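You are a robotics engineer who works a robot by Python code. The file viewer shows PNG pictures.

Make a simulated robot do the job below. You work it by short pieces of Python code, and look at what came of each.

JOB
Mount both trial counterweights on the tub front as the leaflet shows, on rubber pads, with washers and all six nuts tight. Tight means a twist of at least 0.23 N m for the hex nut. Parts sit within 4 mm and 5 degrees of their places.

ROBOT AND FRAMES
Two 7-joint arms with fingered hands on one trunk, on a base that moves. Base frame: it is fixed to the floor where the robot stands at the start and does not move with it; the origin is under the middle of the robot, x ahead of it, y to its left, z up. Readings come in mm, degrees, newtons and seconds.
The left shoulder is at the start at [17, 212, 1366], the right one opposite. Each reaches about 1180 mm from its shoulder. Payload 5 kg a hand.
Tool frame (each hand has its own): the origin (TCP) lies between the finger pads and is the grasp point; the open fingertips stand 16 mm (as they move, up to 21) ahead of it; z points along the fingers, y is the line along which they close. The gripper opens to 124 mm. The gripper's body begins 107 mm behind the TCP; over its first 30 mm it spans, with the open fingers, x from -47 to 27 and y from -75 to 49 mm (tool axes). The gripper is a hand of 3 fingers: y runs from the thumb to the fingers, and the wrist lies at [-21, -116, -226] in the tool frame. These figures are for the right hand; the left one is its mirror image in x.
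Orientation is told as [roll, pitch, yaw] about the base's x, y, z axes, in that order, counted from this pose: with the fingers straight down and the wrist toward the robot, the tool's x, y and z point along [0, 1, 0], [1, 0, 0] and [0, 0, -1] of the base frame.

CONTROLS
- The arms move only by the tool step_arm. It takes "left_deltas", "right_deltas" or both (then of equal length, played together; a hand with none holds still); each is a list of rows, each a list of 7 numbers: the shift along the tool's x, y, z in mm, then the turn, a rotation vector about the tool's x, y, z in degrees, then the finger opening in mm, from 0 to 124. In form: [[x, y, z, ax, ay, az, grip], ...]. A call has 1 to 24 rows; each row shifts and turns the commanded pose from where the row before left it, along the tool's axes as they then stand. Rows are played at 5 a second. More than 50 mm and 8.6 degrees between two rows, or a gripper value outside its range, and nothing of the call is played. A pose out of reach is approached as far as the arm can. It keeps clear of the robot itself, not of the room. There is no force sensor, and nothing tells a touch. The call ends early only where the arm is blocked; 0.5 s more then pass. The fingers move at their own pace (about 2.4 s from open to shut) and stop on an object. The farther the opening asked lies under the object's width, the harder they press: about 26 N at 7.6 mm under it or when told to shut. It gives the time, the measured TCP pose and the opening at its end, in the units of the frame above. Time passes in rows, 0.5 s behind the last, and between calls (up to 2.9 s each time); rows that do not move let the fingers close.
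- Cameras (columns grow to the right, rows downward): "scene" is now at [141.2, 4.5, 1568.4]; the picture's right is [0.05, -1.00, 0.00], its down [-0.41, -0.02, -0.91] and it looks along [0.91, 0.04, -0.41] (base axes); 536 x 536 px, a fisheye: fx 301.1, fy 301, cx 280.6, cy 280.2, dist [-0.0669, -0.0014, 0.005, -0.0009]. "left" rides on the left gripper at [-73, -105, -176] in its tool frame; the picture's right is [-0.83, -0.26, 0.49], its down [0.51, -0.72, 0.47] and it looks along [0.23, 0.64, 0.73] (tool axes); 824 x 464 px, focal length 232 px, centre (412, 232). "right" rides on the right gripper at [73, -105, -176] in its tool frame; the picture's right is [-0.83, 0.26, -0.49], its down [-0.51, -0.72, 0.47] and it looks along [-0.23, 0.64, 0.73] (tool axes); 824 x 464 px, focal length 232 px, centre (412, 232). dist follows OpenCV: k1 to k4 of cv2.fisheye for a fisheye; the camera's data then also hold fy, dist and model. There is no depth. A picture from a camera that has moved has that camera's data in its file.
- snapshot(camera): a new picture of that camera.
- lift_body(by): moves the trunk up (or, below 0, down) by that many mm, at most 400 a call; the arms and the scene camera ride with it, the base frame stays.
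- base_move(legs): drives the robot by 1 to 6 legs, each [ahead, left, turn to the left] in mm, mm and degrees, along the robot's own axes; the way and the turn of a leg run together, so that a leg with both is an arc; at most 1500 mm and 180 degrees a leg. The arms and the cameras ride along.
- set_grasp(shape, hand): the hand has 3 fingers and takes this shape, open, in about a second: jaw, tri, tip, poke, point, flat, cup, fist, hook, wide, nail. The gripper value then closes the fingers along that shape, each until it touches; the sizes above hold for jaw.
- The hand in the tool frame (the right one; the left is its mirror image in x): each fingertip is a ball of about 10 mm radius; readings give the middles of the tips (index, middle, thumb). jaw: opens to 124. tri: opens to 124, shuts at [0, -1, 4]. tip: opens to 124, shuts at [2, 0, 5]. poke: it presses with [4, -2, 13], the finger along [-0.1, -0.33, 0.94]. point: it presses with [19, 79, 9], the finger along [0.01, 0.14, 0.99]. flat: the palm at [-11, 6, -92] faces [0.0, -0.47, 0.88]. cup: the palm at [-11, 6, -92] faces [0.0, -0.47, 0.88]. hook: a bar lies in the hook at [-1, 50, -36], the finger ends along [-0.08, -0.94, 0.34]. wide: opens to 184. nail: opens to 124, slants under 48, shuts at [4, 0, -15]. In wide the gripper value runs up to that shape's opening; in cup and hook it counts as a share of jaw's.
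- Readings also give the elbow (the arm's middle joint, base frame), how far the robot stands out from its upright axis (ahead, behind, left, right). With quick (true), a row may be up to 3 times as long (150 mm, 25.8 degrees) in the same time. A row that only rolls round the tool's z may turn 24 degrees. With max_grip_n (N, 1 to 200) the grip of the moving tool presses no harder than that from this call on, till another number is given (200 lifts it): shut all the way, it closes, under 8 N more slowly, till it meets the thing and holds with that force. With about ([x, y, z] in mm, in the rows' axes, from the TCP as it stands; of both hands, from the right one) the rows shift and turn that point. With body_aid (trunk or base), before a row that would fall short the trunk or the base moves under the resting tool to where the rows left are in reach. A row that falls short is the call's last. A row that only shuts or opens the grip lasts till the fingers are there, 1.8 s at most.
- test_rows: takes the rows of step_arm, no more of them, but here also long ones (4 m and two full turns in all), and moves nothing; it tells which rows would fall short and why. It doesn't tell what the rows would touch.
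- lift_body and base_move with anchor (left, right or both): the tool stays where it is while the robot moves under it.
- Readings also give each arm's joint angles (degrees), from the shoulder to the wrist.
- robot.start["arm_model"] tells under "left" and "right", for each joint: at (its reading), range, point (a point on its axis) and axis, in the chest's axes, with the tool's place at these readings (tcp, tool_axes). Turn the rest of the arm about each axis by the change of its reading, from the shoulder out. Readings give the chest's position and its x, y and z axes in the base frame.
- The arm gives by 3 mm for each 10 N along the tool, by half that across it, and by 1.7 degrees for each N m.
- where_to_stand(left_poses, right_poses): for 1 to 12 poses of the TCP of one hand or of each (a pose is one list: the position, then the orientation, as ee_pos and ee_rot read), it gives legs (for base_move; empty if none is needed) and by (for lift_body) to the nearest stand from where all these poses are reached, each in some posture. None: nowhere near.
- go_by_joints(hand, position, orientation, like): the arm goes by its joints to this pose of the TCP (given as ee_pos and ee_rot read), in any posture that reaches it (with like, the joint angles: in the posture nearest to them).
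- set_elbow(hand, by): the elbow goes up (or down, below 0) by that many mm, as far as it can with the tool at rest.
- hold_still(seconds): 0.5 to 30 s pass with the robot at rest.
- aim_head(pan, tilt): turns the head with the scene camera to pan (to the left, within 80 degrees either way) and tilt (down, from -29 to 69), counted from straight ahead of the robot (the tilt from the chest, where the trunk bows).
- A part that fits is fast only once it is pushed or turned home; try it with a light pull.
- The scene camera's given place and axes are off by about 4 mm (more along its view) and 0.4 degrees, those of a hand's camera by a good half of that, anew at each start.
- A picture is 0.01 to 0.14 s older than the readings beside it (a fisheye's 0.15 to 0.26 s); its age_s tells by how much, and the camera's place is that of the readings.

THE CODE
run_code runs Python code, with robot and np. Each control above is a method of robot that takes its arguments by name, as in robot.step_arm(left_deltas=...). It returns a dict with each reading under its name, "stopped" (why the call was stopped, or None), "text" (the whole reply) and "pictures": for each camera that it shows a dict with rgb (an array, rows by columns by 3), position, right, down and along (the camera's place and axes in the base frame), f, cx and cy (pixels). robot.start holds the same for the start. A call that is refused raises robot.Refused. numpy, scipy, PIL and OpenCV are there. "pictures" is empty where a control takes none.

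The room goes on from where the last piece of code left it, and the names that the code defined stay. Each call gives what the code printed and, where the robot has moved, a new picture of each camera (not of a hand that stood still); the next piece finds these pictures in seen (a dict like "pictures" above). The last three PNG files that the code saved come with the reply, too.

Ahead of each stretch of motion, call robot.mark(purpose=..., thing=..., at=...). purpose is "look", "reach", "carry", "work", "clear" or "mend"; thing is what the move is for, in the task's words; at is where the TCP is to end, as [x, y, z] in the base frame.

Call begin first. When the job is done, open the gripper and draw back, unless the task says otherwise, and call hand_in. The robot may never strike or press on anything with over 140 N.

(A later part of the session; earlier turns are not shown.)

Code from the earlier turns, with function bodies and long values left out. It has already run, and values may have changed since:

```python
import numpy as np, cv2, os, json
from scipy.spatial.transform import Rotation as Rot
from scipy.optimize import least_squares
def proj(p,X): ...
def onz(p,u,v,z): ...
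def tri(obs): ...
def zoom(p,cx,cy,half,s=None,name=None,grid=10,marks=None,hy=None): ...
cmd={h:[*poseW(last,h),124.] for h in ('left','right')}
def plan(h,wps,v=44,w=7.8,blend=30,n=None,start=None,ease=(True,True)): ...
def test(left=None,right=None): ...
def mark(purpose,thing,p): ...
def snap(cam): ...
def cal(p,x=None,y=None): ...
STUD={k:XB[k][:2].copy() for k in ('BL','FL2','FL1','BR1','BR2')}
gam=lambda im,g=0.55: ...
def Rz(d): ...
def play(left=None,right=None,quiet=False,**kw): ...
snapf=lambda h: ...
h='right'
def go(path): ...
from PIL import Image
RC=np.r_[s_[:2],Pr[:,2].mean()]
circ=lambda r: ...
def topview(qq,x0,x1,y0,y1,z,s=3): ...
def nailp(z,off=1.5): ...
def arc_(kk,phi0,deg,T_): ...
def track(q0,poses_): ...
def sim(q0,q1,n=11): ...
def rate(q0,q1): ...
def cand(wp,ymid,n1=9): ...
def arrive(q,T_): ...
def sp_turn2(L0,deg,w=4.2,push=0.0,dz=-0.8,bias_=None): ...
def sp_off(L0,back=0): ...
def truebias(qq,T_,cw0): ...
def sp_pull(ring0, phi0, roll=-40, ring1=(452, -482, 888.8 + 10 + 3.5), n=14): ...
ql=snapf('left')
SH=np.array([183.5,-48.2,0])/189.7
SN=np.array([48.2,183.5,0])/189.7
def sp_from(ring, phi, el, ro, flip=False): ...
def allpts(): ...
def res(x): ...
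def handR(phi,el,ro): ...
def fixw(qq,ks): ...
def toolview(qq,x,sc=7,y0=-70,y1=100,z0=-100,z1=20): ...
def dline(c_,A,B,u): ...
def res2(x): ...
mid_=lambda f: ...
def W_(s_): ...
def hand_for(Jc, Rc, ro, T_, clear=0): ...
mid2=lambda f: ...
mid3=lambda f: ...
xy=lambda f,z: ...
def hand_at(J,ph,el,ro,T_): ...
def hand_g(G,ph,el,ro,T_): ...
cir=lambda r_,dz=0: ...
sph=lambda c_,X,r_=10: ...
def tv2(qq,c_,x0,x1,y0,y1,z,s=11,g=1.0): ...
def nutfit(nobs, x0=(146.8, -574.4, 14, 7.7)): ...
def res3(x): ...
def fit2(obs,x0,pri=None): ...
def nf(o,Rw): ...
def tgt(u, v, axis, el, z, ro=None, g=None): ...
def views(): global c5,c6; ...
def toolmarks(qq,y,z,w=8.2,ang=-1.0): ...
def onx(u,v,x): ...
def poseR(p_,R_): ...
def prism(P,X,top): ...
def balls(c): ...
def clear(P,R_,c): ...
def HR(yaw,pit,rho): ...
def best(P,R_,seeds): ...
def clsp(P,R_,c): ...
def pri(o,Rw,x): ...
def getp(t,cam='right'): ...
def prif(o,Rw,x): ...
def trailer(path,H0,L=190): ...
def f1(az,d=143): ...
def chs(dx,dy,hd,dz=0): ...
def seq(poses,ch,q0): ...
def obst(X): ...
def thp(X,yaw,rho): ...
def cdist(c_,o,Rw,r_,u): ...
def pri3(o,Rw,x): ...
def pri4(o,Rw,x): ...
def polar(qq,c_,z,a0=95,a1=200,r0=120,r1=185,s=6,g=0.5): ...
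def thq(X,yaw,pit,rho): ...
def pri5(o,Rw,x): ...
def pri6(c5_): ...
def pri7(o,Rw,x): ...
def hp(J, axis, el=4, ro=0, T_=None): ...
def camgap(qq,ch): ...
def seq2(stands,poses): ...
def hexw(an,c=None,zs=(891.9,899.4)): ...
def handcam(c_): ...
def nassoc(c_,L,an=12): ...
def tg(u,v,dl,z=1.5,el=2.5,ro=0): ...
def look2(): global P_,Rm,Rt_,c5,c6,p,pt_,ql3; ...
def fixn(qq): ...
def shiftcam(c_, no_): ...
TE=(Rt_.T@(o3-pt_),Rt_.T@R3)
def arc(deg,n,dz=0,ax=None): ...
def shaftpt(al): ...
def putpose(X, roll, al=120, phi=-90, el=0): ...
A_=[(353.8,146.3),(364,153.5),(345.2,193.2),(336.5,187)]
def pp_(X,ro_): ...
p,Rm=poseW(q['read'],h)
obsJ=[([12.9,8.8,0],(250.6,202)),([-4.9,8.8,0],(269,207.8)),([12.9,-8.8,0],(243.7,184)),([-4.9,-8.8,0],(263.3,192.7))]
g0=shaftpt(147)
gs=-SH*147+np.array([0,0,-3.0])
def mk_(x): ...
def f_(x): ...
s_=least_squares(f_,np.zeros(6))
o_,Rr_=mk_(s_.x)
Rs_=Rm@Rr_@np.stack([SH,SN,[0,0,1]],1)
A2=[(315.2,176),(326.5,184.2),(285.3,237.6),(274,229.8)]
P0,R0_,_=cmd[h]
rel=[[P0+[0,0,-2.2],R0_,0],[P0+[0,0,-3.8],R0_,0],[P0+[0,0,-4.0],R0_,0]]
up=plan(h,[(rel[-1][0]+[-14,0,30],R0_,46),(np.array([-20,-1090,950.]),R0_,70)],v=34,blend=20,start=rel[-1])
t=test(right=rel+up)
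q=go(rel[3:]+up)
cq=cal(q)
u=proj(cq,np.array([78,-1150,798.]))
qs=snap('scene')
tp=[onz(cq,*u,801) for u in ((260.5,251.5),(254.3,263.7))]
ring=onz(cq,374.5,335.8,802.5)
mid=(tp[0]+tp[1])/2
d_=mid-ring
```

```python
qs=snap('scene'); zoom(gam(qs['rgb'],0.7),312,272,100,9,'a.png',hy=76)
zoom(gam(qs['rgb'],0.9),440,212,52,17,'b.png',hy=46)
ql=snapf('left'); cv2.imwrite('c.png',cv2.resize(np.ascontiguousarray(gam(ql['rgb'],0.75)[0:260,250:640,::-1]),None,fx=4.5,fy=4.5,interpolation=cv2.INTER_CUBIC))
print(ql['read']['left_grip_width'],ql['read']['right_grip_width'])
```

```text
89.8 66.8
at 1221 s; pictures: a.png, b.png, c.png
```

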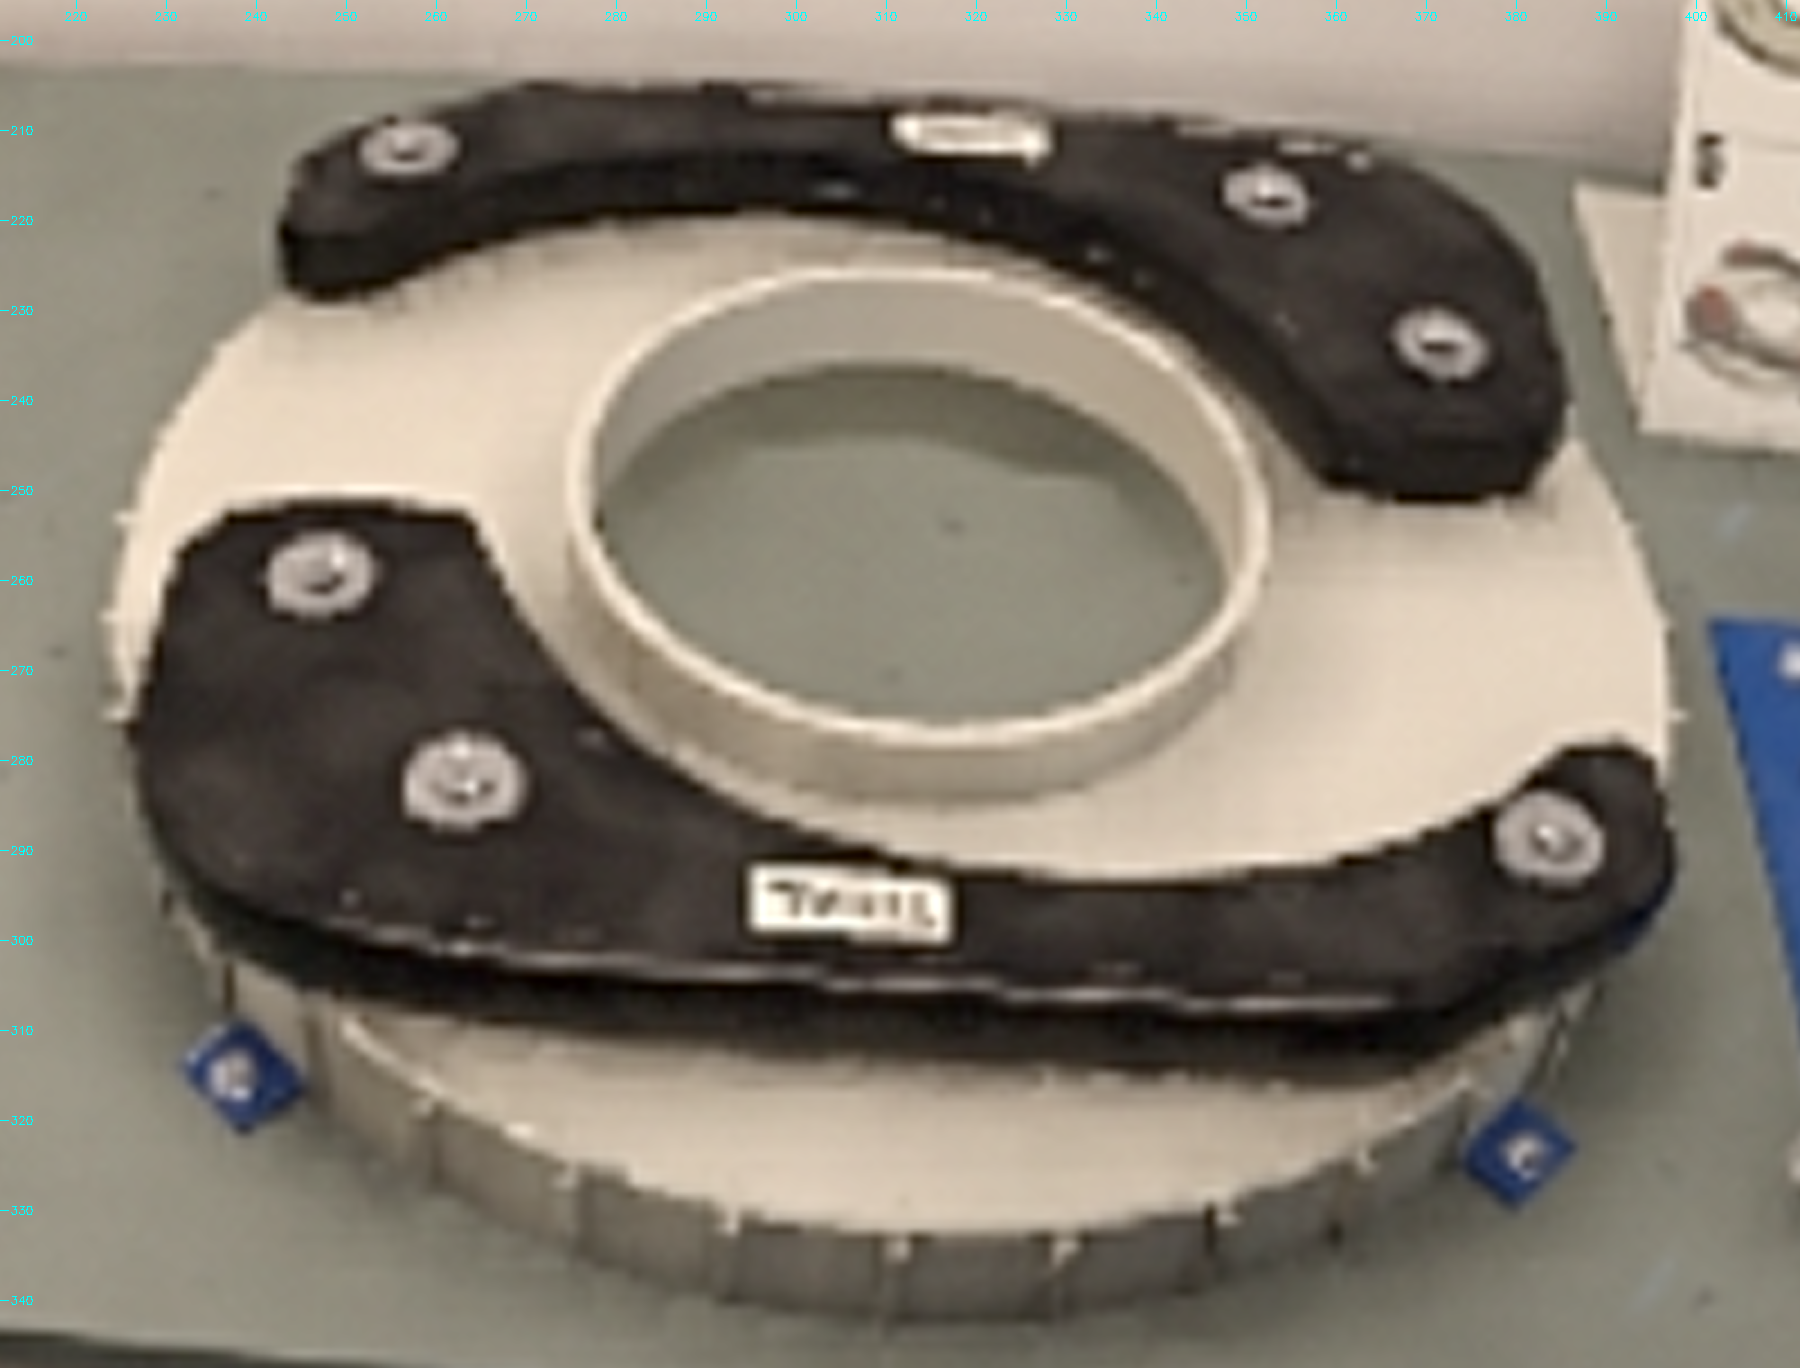

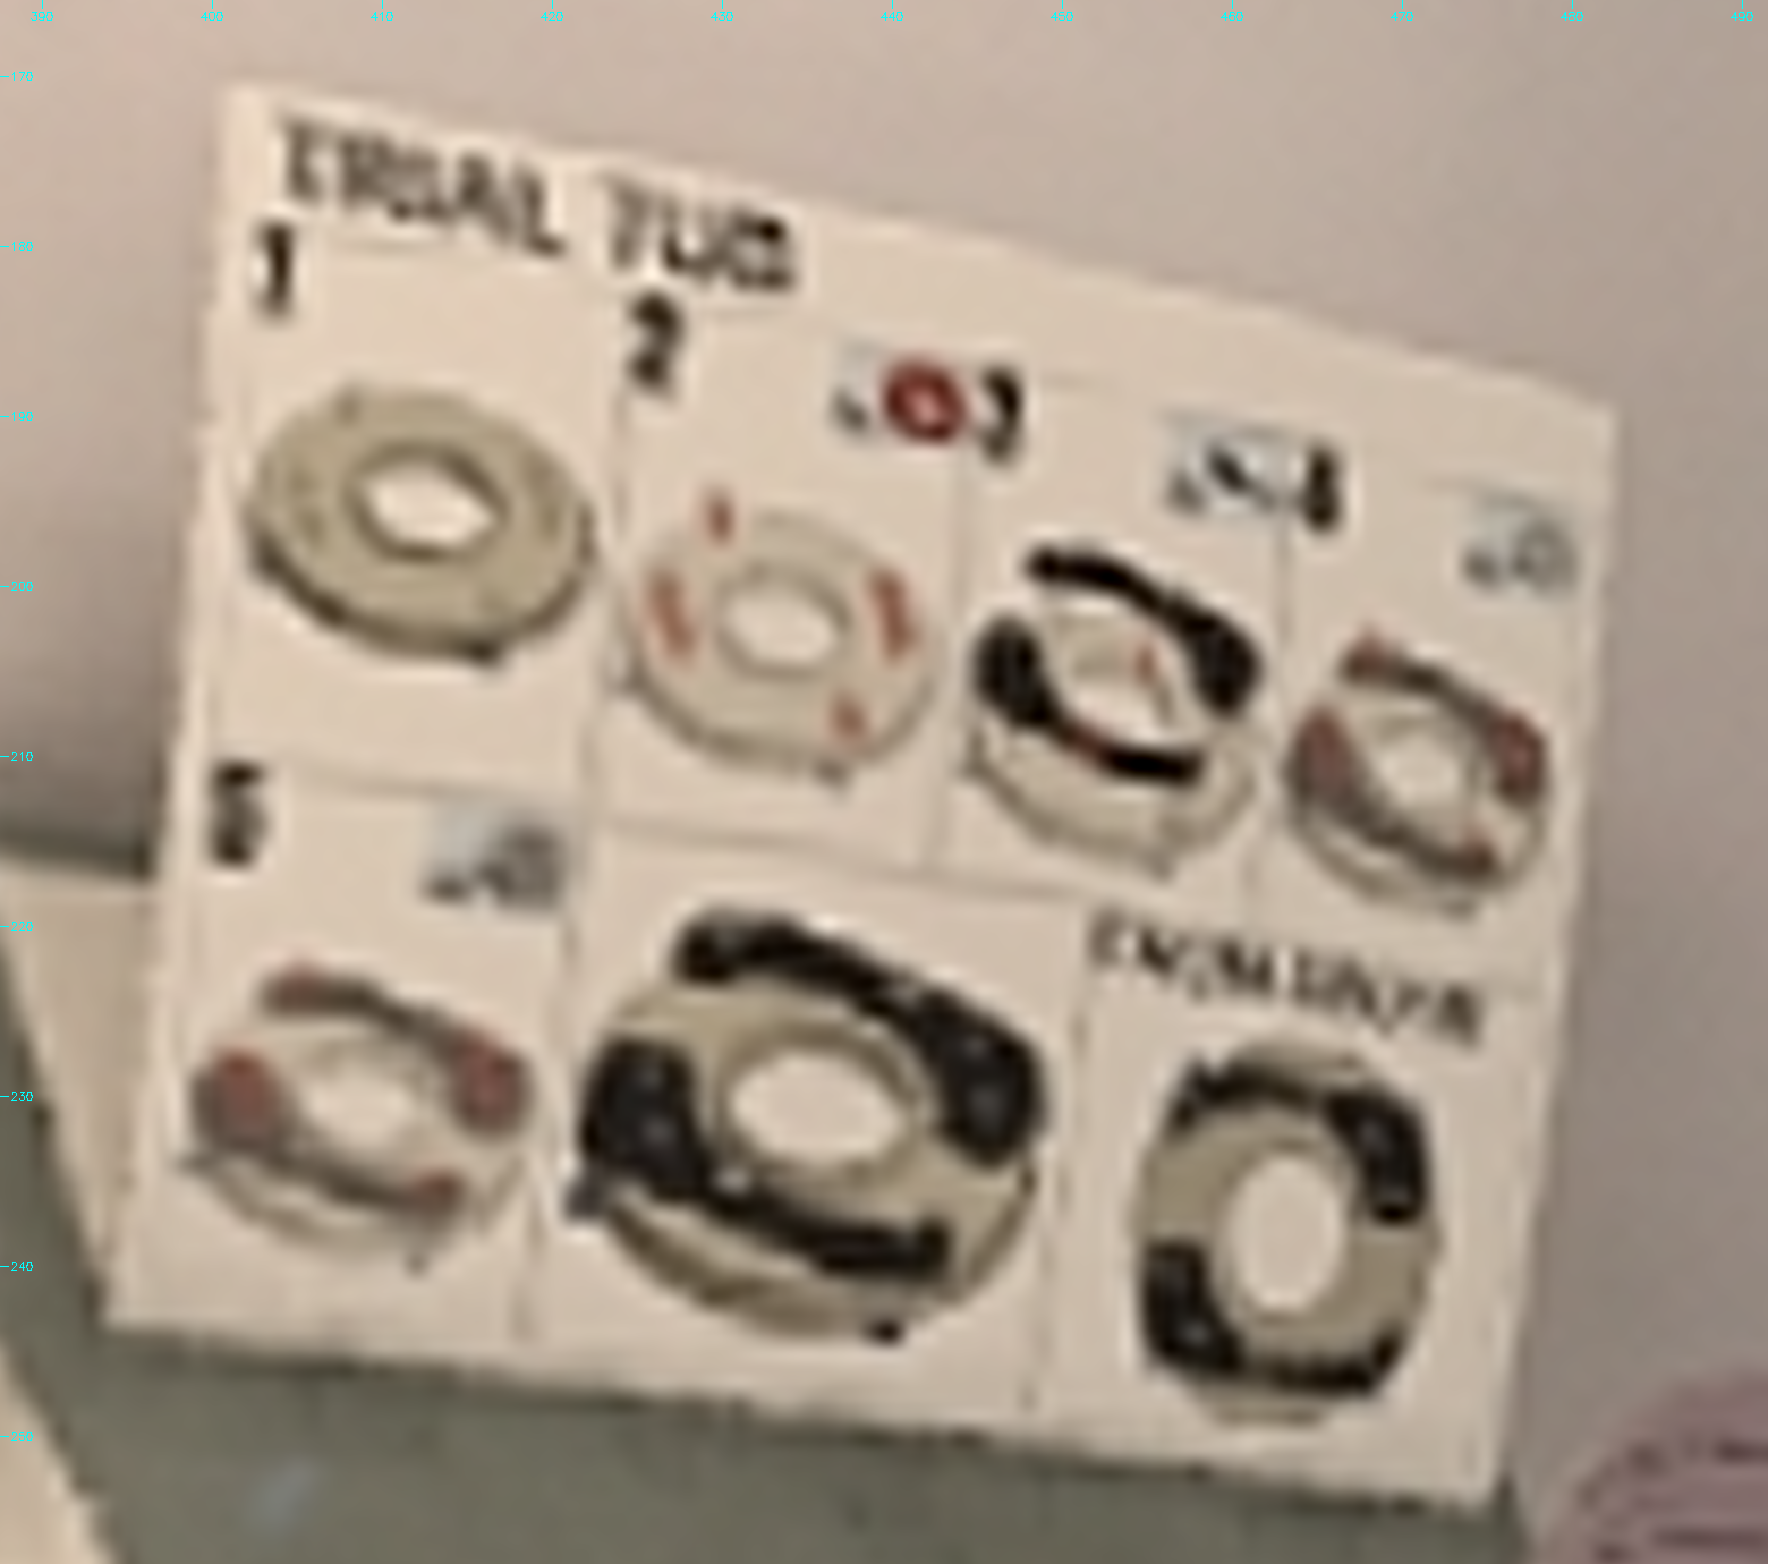

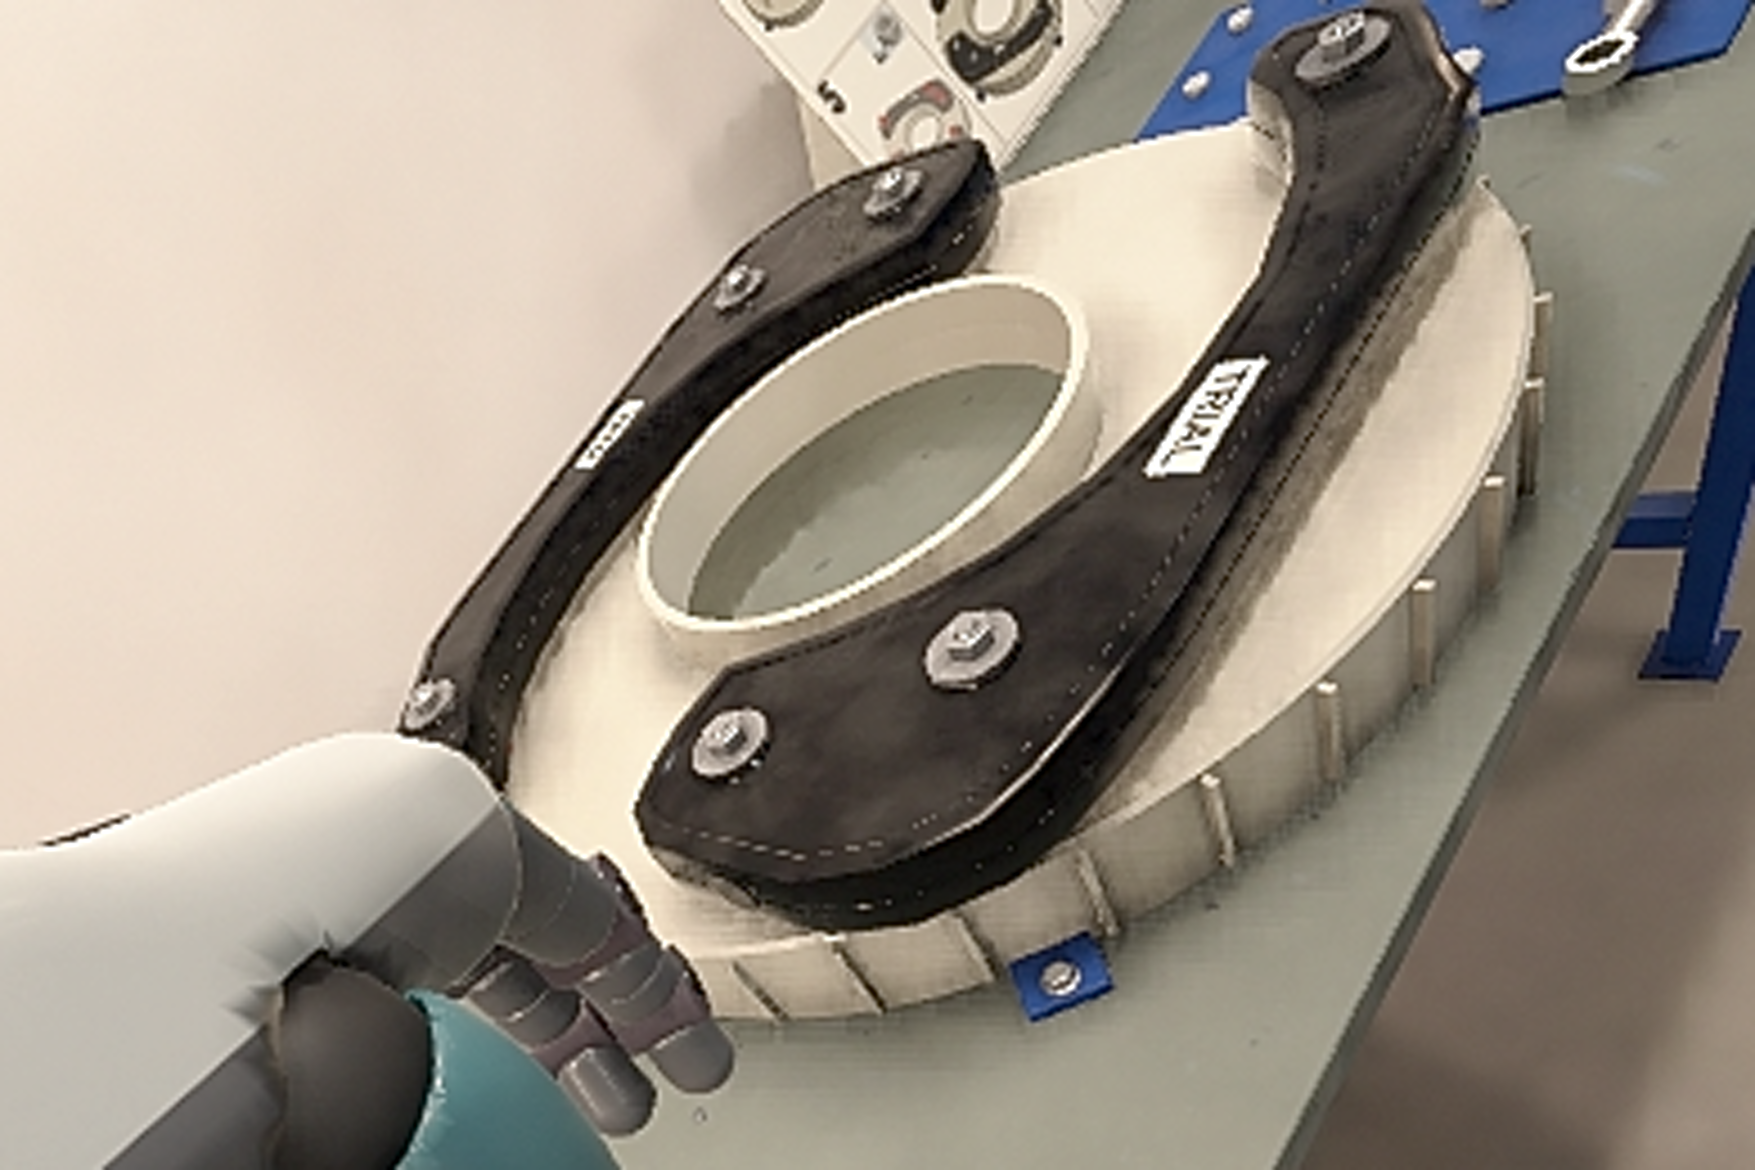

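```python
L=[]
def scan(k,v,dep=0):
    if isinstance(v,dict) and 'rgb' in v and 'position' in v:
        try:
            if v.get('cam')!='scene':
                X=np.r_[STUD['FL2'],897]; u=proj(v,X); d=X-v['position']
                if d@v['along']>0 and 10<u[0]<814 and 10<u[1]<454 and np.linalg.norm(d)<420: L.append((v.get('read',{}).get('t',-1),k,v.get('cam'),int(np.linalg.norm(d)),u.round(0).tolist(),v))
        except Exception as e: pass
    elif dep<2 and isinstance(v,dict):
        for kk,vv in list(v.items())[:400]: scan(f'{k}[{kk!r}]',vv,dep+1)
    elif dep<2 and isinstance(v,(list,tuple)) and len(v)<3000:
        for i,vv in enumerate(v): scan(f'{k}[{i}]',vv,dep+1)
for k,v in list(globals().items()):
    if k not in('L','v') and not k.startswith('__'): scan(k,v)
L.sort(key=lambda x:x[0]); 
seen_t=set()
for x in L:
    if x[0]>700 and (x[0],x[2]) not in seen_t: seen_t.add((x[0],x[2])); print(x[:5])
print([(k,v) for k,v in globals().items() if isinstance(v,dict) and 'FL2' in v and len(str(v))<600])
```

```text
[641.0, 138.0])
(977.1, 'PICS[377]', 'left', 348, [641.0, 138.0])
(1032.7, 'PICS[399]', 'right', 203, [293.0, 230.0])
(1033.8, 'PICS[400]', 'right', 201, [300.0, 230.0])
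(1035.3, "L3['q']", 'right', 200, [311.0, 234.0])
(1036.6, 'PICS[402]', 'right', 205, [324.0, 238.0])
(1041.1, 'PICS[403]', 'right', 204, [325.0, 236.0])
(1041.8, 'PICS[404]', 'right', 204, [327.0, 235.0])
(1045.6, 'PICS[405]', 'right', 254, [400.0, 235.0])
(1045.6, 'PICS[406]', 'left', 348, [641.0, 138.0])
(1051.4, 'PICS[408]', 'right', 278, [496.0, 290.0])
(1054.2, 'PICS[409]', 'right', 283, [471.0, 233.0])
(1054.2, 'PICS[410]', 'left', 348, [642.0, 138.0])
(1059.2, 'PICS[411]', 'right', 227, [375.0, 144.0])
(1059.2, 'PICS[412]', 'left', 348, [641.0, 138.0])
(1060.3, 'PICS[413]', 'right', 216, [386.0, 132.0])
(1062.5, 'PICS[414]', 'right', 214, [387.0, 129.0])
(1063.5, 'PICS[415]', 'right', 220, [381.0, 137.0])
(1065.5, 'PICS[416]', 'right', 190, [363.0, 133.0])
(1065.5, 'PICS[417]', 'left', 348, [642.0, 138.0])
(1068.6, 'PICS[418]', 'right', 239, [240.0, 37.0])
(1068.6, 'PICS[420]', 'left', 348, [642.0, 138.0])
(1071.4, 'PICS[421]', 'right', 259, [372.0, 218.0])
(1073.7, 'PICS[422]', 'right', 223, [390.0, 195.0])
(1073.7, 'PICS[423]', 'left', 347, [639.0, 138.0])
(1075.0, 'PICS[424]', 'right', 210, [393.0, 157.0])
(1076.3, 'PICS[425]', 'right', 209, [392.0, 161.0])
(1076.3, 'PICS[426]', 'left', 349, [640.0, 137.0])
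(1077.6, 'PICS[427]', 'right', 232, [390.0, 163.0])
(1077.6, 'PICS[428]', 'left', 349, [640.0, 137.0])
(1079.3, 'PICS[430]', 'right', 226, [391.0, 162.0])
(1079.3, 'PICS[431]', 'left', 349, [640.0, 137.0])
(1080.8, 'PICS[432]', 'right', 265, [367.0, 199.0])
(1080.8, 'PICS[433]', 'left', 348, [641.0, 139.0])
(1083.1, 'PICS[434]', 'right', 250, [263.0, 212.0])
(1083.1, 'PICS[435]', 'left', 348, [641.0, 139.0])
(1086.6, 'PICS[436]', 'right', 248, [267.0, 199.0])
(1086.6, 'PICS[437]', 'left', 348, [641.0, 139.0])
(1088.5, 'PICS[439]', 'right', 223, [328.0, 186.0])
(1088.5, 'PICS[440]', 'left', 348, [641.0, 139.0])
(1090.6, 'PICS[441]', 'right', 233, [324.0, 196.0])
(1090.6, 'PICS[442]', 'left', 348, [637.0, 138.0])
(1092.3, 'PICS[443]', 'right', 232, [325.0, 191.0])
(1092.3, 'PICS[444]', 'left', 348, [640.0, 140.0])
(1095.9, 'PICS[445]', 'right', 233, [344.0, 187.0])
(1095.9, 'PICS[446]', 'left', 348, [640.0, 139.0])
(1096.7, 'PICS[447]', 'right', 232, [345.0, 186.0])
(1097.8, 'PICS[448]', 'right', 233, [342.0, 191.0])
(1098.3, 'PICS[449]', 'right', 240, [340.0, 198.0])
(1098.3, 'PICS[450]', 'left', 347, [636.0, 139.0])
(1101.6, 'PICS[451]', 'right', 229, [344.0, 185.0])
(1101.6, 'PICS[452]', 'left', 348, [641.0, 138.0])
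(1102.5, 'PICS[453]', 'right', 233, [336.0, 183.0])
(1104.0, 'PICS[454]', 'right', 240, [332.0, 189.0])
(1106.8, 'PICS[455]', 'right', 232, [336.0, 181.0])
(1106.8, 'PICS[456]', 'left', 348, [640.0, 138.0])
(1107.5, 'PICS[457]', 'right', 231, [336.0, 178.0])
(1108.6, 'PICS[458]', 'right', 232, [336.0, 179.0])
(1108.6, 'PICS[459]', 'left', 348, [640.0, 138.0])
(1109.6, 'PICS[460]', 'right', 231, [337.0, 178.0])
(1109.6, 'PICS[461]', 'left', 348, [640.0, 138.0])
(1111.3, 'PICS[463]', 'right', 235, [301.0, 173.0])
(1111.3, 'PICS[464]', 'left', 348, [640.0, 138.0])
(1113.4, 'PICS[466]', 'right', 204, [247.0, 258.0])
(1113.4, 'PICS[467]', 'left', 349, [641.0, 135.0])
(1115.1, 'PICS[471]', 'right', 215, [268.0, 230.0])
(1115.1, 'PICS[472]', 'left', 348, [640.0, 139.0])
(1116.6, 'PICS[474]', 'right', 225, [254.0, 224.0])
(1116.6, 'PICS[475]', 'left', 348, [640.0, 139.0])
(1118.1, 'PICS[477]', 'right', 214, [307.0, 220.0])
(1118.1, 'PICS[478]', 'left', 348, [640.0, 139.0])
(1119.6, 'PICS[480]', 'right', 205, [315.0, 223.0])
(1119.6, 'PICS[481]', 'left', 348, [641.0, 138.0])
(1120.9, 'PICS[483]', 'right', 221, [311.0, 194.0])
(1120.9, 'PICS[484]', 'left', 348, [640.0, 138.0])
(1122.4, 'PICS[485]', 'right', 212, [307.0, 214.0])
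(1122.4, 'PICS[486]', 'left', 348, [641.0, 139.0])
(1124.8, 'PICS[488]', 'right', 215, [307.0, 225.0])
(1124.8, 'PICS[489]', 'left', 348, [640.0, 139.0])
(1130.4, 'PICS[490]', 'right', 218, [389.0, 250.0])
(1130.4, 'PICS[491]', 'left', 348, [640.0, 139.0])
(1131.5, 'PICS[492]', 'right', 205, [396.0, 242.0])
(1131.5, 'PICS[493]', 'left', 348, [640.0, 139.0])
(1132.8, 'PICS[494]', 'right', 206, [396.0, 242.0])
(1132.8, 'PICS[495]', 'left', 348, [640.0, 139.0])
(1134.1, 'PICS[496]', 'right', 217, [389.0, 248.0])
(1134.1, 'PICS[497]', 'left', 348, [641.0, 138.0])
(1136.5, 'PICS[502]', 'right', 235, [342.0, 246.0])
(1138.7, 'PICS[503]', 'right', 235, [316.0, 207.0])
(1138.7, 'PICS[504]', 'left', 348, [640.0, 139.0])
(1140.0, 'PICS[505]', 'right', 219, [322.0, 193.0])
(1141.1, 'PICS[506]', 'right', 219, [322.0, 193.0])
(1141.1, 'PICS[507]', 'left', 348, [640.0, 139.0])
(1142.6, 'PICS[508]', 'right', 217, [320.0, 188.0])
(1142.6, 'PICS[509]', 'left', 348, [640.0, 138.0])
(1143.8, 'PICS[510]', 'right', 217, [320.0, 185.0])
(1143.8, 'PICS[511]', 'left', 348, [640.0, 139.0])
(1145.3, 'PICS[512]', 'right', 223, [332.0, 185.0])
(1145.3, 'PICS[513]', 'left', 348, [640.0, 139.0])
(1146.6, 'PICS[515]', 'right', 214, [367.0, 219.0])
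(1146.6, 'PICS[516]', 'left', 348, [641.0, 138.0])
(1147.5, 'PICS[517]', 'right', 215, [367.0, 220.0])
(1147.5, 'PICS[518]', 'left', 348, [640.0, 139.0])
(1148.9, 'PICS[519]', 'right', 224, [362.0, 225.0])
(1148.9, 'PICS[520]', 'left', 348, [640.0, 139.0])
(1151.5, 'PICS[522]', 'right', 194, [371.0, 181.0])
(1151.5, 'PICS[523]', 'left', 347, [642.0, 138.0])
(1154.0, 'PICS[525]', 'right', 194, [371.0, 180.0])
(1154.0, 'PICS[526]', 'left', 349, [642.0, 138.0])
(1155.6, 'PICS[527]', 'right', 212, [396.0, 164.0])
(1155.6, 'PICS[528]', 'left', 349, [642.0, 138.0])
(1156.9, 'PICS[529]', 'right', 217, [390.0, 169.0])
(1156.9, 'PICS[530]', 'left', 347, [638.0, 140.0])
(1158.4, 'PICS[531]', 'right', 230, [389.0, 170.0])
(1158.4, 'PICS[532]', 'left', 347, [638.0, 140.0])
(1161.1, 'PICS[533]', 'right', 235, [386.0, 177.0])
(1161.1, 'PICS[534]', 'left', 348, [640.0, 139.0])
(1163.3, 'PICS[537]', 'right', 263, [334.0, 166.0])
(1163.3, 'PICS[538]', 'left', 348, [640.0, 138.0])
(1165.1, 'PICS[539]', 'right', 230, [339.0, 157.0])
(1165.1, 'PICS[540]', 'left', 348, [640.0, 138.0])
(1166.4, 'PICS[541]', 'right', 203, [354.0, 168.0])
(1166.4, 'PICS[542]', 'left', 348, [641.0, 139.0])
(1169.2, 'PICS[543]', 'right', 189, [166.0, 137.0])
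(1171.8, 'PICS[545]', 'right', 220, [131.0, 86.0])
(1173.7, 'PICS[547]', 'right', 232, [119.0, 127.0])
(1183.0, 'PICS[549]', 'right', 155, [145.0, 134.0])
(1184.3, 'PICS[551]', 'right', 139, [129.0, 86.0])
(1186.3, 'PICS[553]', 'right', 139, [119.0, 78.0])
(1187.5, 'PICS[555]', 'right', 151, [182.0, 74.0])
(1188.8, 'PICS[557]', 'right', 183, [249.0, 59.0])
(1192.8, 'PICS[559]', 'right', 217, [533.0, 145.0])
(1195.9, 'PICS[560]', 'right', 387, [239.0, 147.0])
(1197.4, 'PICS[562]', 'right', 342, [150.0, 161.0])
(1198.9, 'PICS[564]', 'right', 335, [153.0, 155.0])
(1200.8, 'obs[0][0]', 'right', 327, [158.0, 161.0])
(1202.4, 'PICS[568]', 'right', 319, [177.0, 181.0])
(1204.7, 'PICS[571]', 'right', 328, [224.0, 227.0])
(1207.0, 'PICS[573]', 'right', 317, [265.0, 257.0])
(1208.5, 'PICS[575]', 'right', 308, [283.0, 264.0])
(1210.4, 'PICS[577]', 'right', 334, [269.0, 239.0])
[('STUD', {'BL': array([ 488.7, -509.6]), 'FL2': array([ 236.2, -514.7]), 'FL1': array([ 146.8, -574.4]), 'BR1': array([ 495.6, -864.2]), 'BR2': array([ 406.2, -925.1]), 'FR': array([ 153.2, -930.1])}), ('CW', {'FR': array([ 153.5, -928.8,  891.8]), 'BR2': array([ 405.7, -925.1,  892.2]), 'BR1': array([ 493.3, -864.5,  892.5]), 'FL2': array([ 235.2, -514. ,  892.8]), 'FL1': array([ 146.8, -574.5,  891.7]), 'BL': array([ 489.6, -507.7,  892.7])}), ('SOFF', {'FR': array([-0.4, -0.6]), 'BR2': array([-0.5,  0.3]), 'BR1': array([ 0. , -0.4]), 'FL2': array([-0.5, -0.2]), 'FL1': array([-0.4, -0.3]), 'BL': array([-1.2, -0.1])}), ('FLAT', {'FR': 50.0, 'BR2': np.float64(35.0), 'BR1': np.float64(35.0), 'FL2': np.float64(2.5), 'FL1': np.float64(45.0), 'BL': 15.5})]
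at 1221 s; pictures: none, as the robot has not moved
```

```python
R_l=[];st=set()
for x in L:
    if x[2]=='right' and x[0]>850 and x[0] not in st and x[1].startswith('PICS'): st.add(x[0]); R_l.append(x)
print([(x[0],x[1],x[3]) for x in R_l if x[0]<1040])
sel=[x for x in R_l if x[0]<1033][-7:]+[x for x in R_l if x[0] in (1045.6,1166.4,1187.5,1192.8,1210.4)]
ims=[]
for x in sel:
    im=topview(x[5],236.2-24,236.2+24,-514.7-24,-514.7+24,899.4,s=9)[:430,:430].copy(); cv2.putText(im,str(x[0]),(150,420),0,0.8,(255,255,0),2); ims.append(im)
while len(ims)%4: ims.append(np.zeros_like(ims[0]))
Image.fromarray(np.vstack([np.hstack(ims[i:i+4]) for i in range(0,len(ims),4)])).save('a.png')
```

```text
[(857.3, 'PICS[332]', 408), (858.7, 'PICS[333]', 413), (859.9, 'PICS[334]', 409), (864.9, 'PICS[335]', 394), (870.4, 'PICS[336]', 408), (876.6, 'PICS[337]', 392), (882.4, 'PICS[338]', 406), (888.7, 'PICS[339]', 393), (894.4, 'PICS[340]', 405), (901.2, 'PICS[341]', 393), (907.1, 'PICS[342]', 408), (913.0, 'PICS[343]', 358), (914.5, 'PICS[344]', 356), (1032.7, 'PICS[399]', 203), (1033.8, 'PICS[400]', 201), (1035.3, 'PICS[401]', 200), (1036.6, 'PICS[402]', 205)]
at 1221 s; pictures: a.png
```

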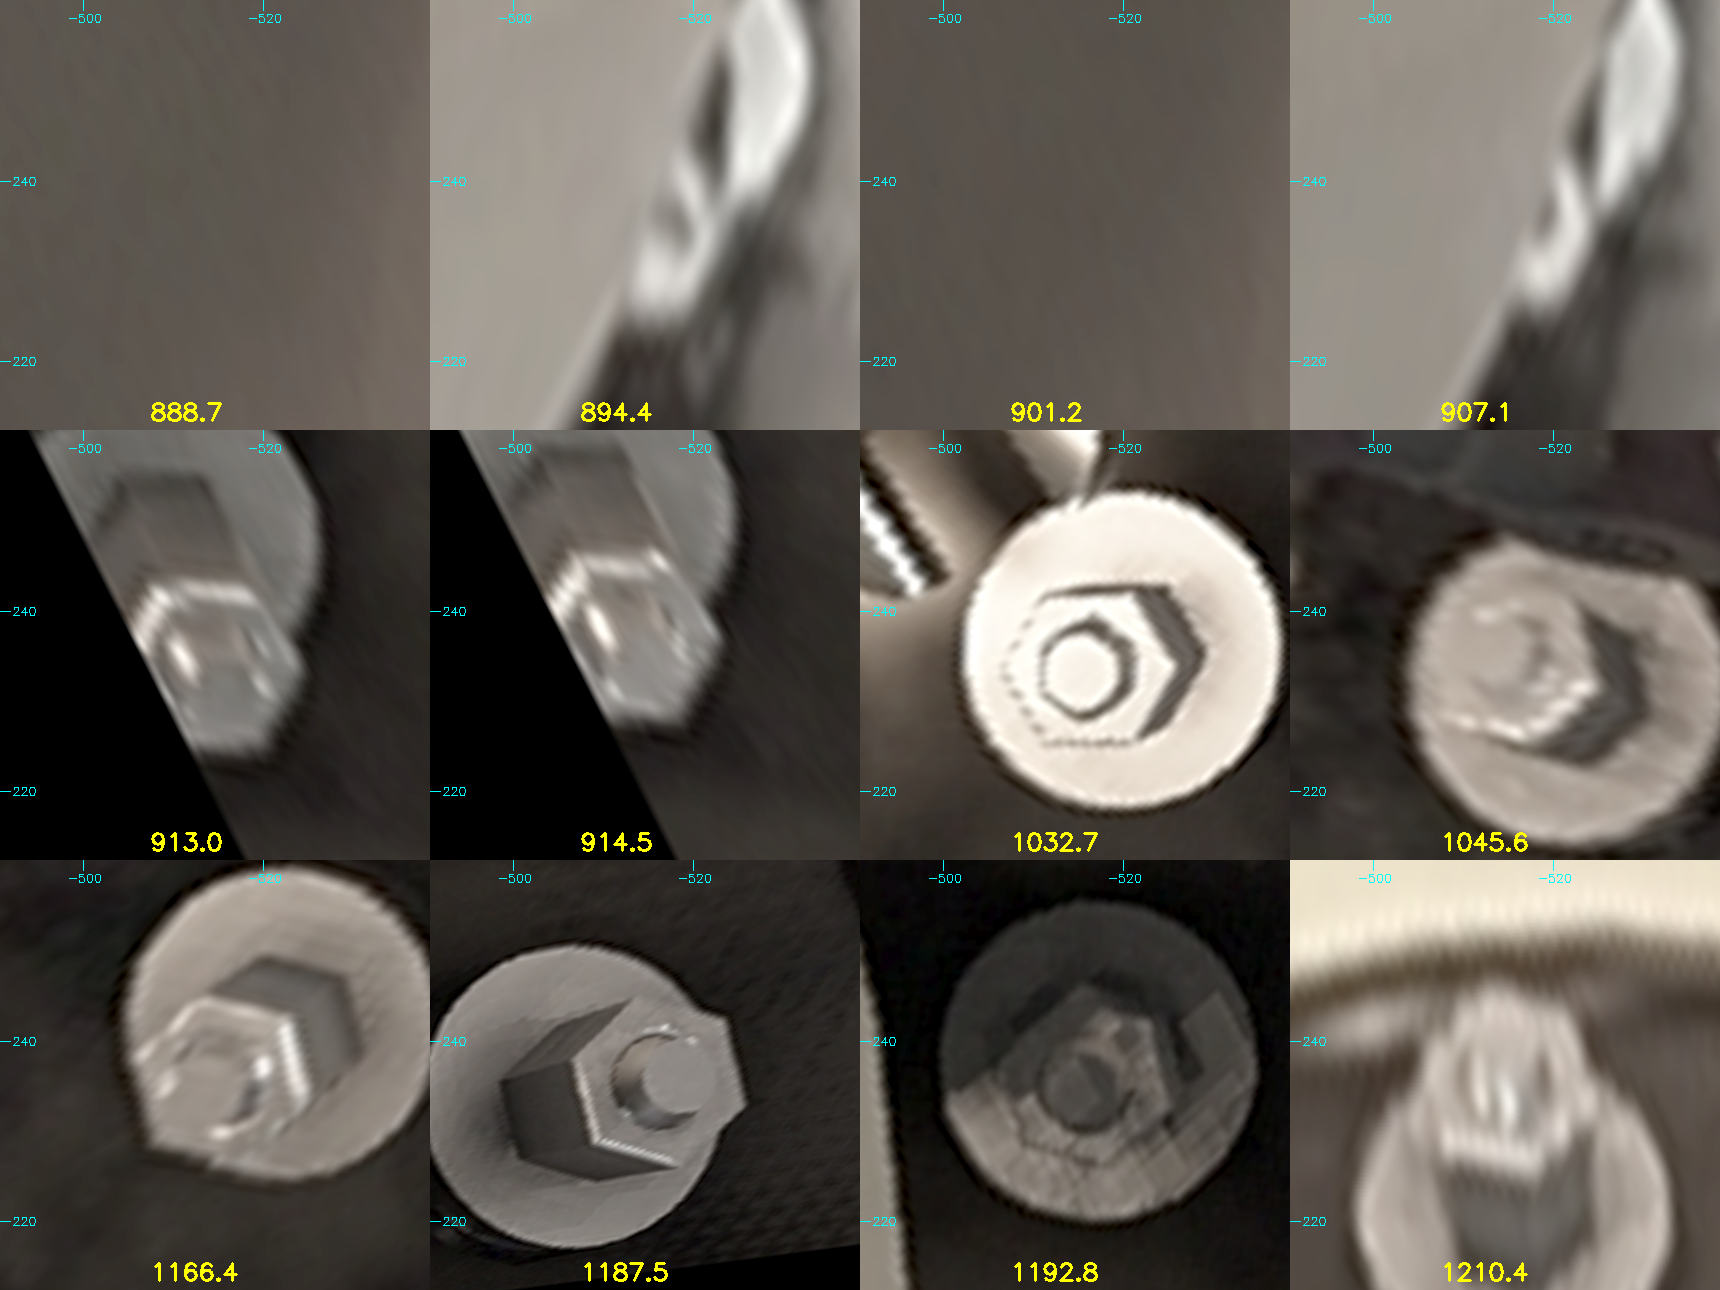

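Request:
hand_in()

```text
Handed in.
```

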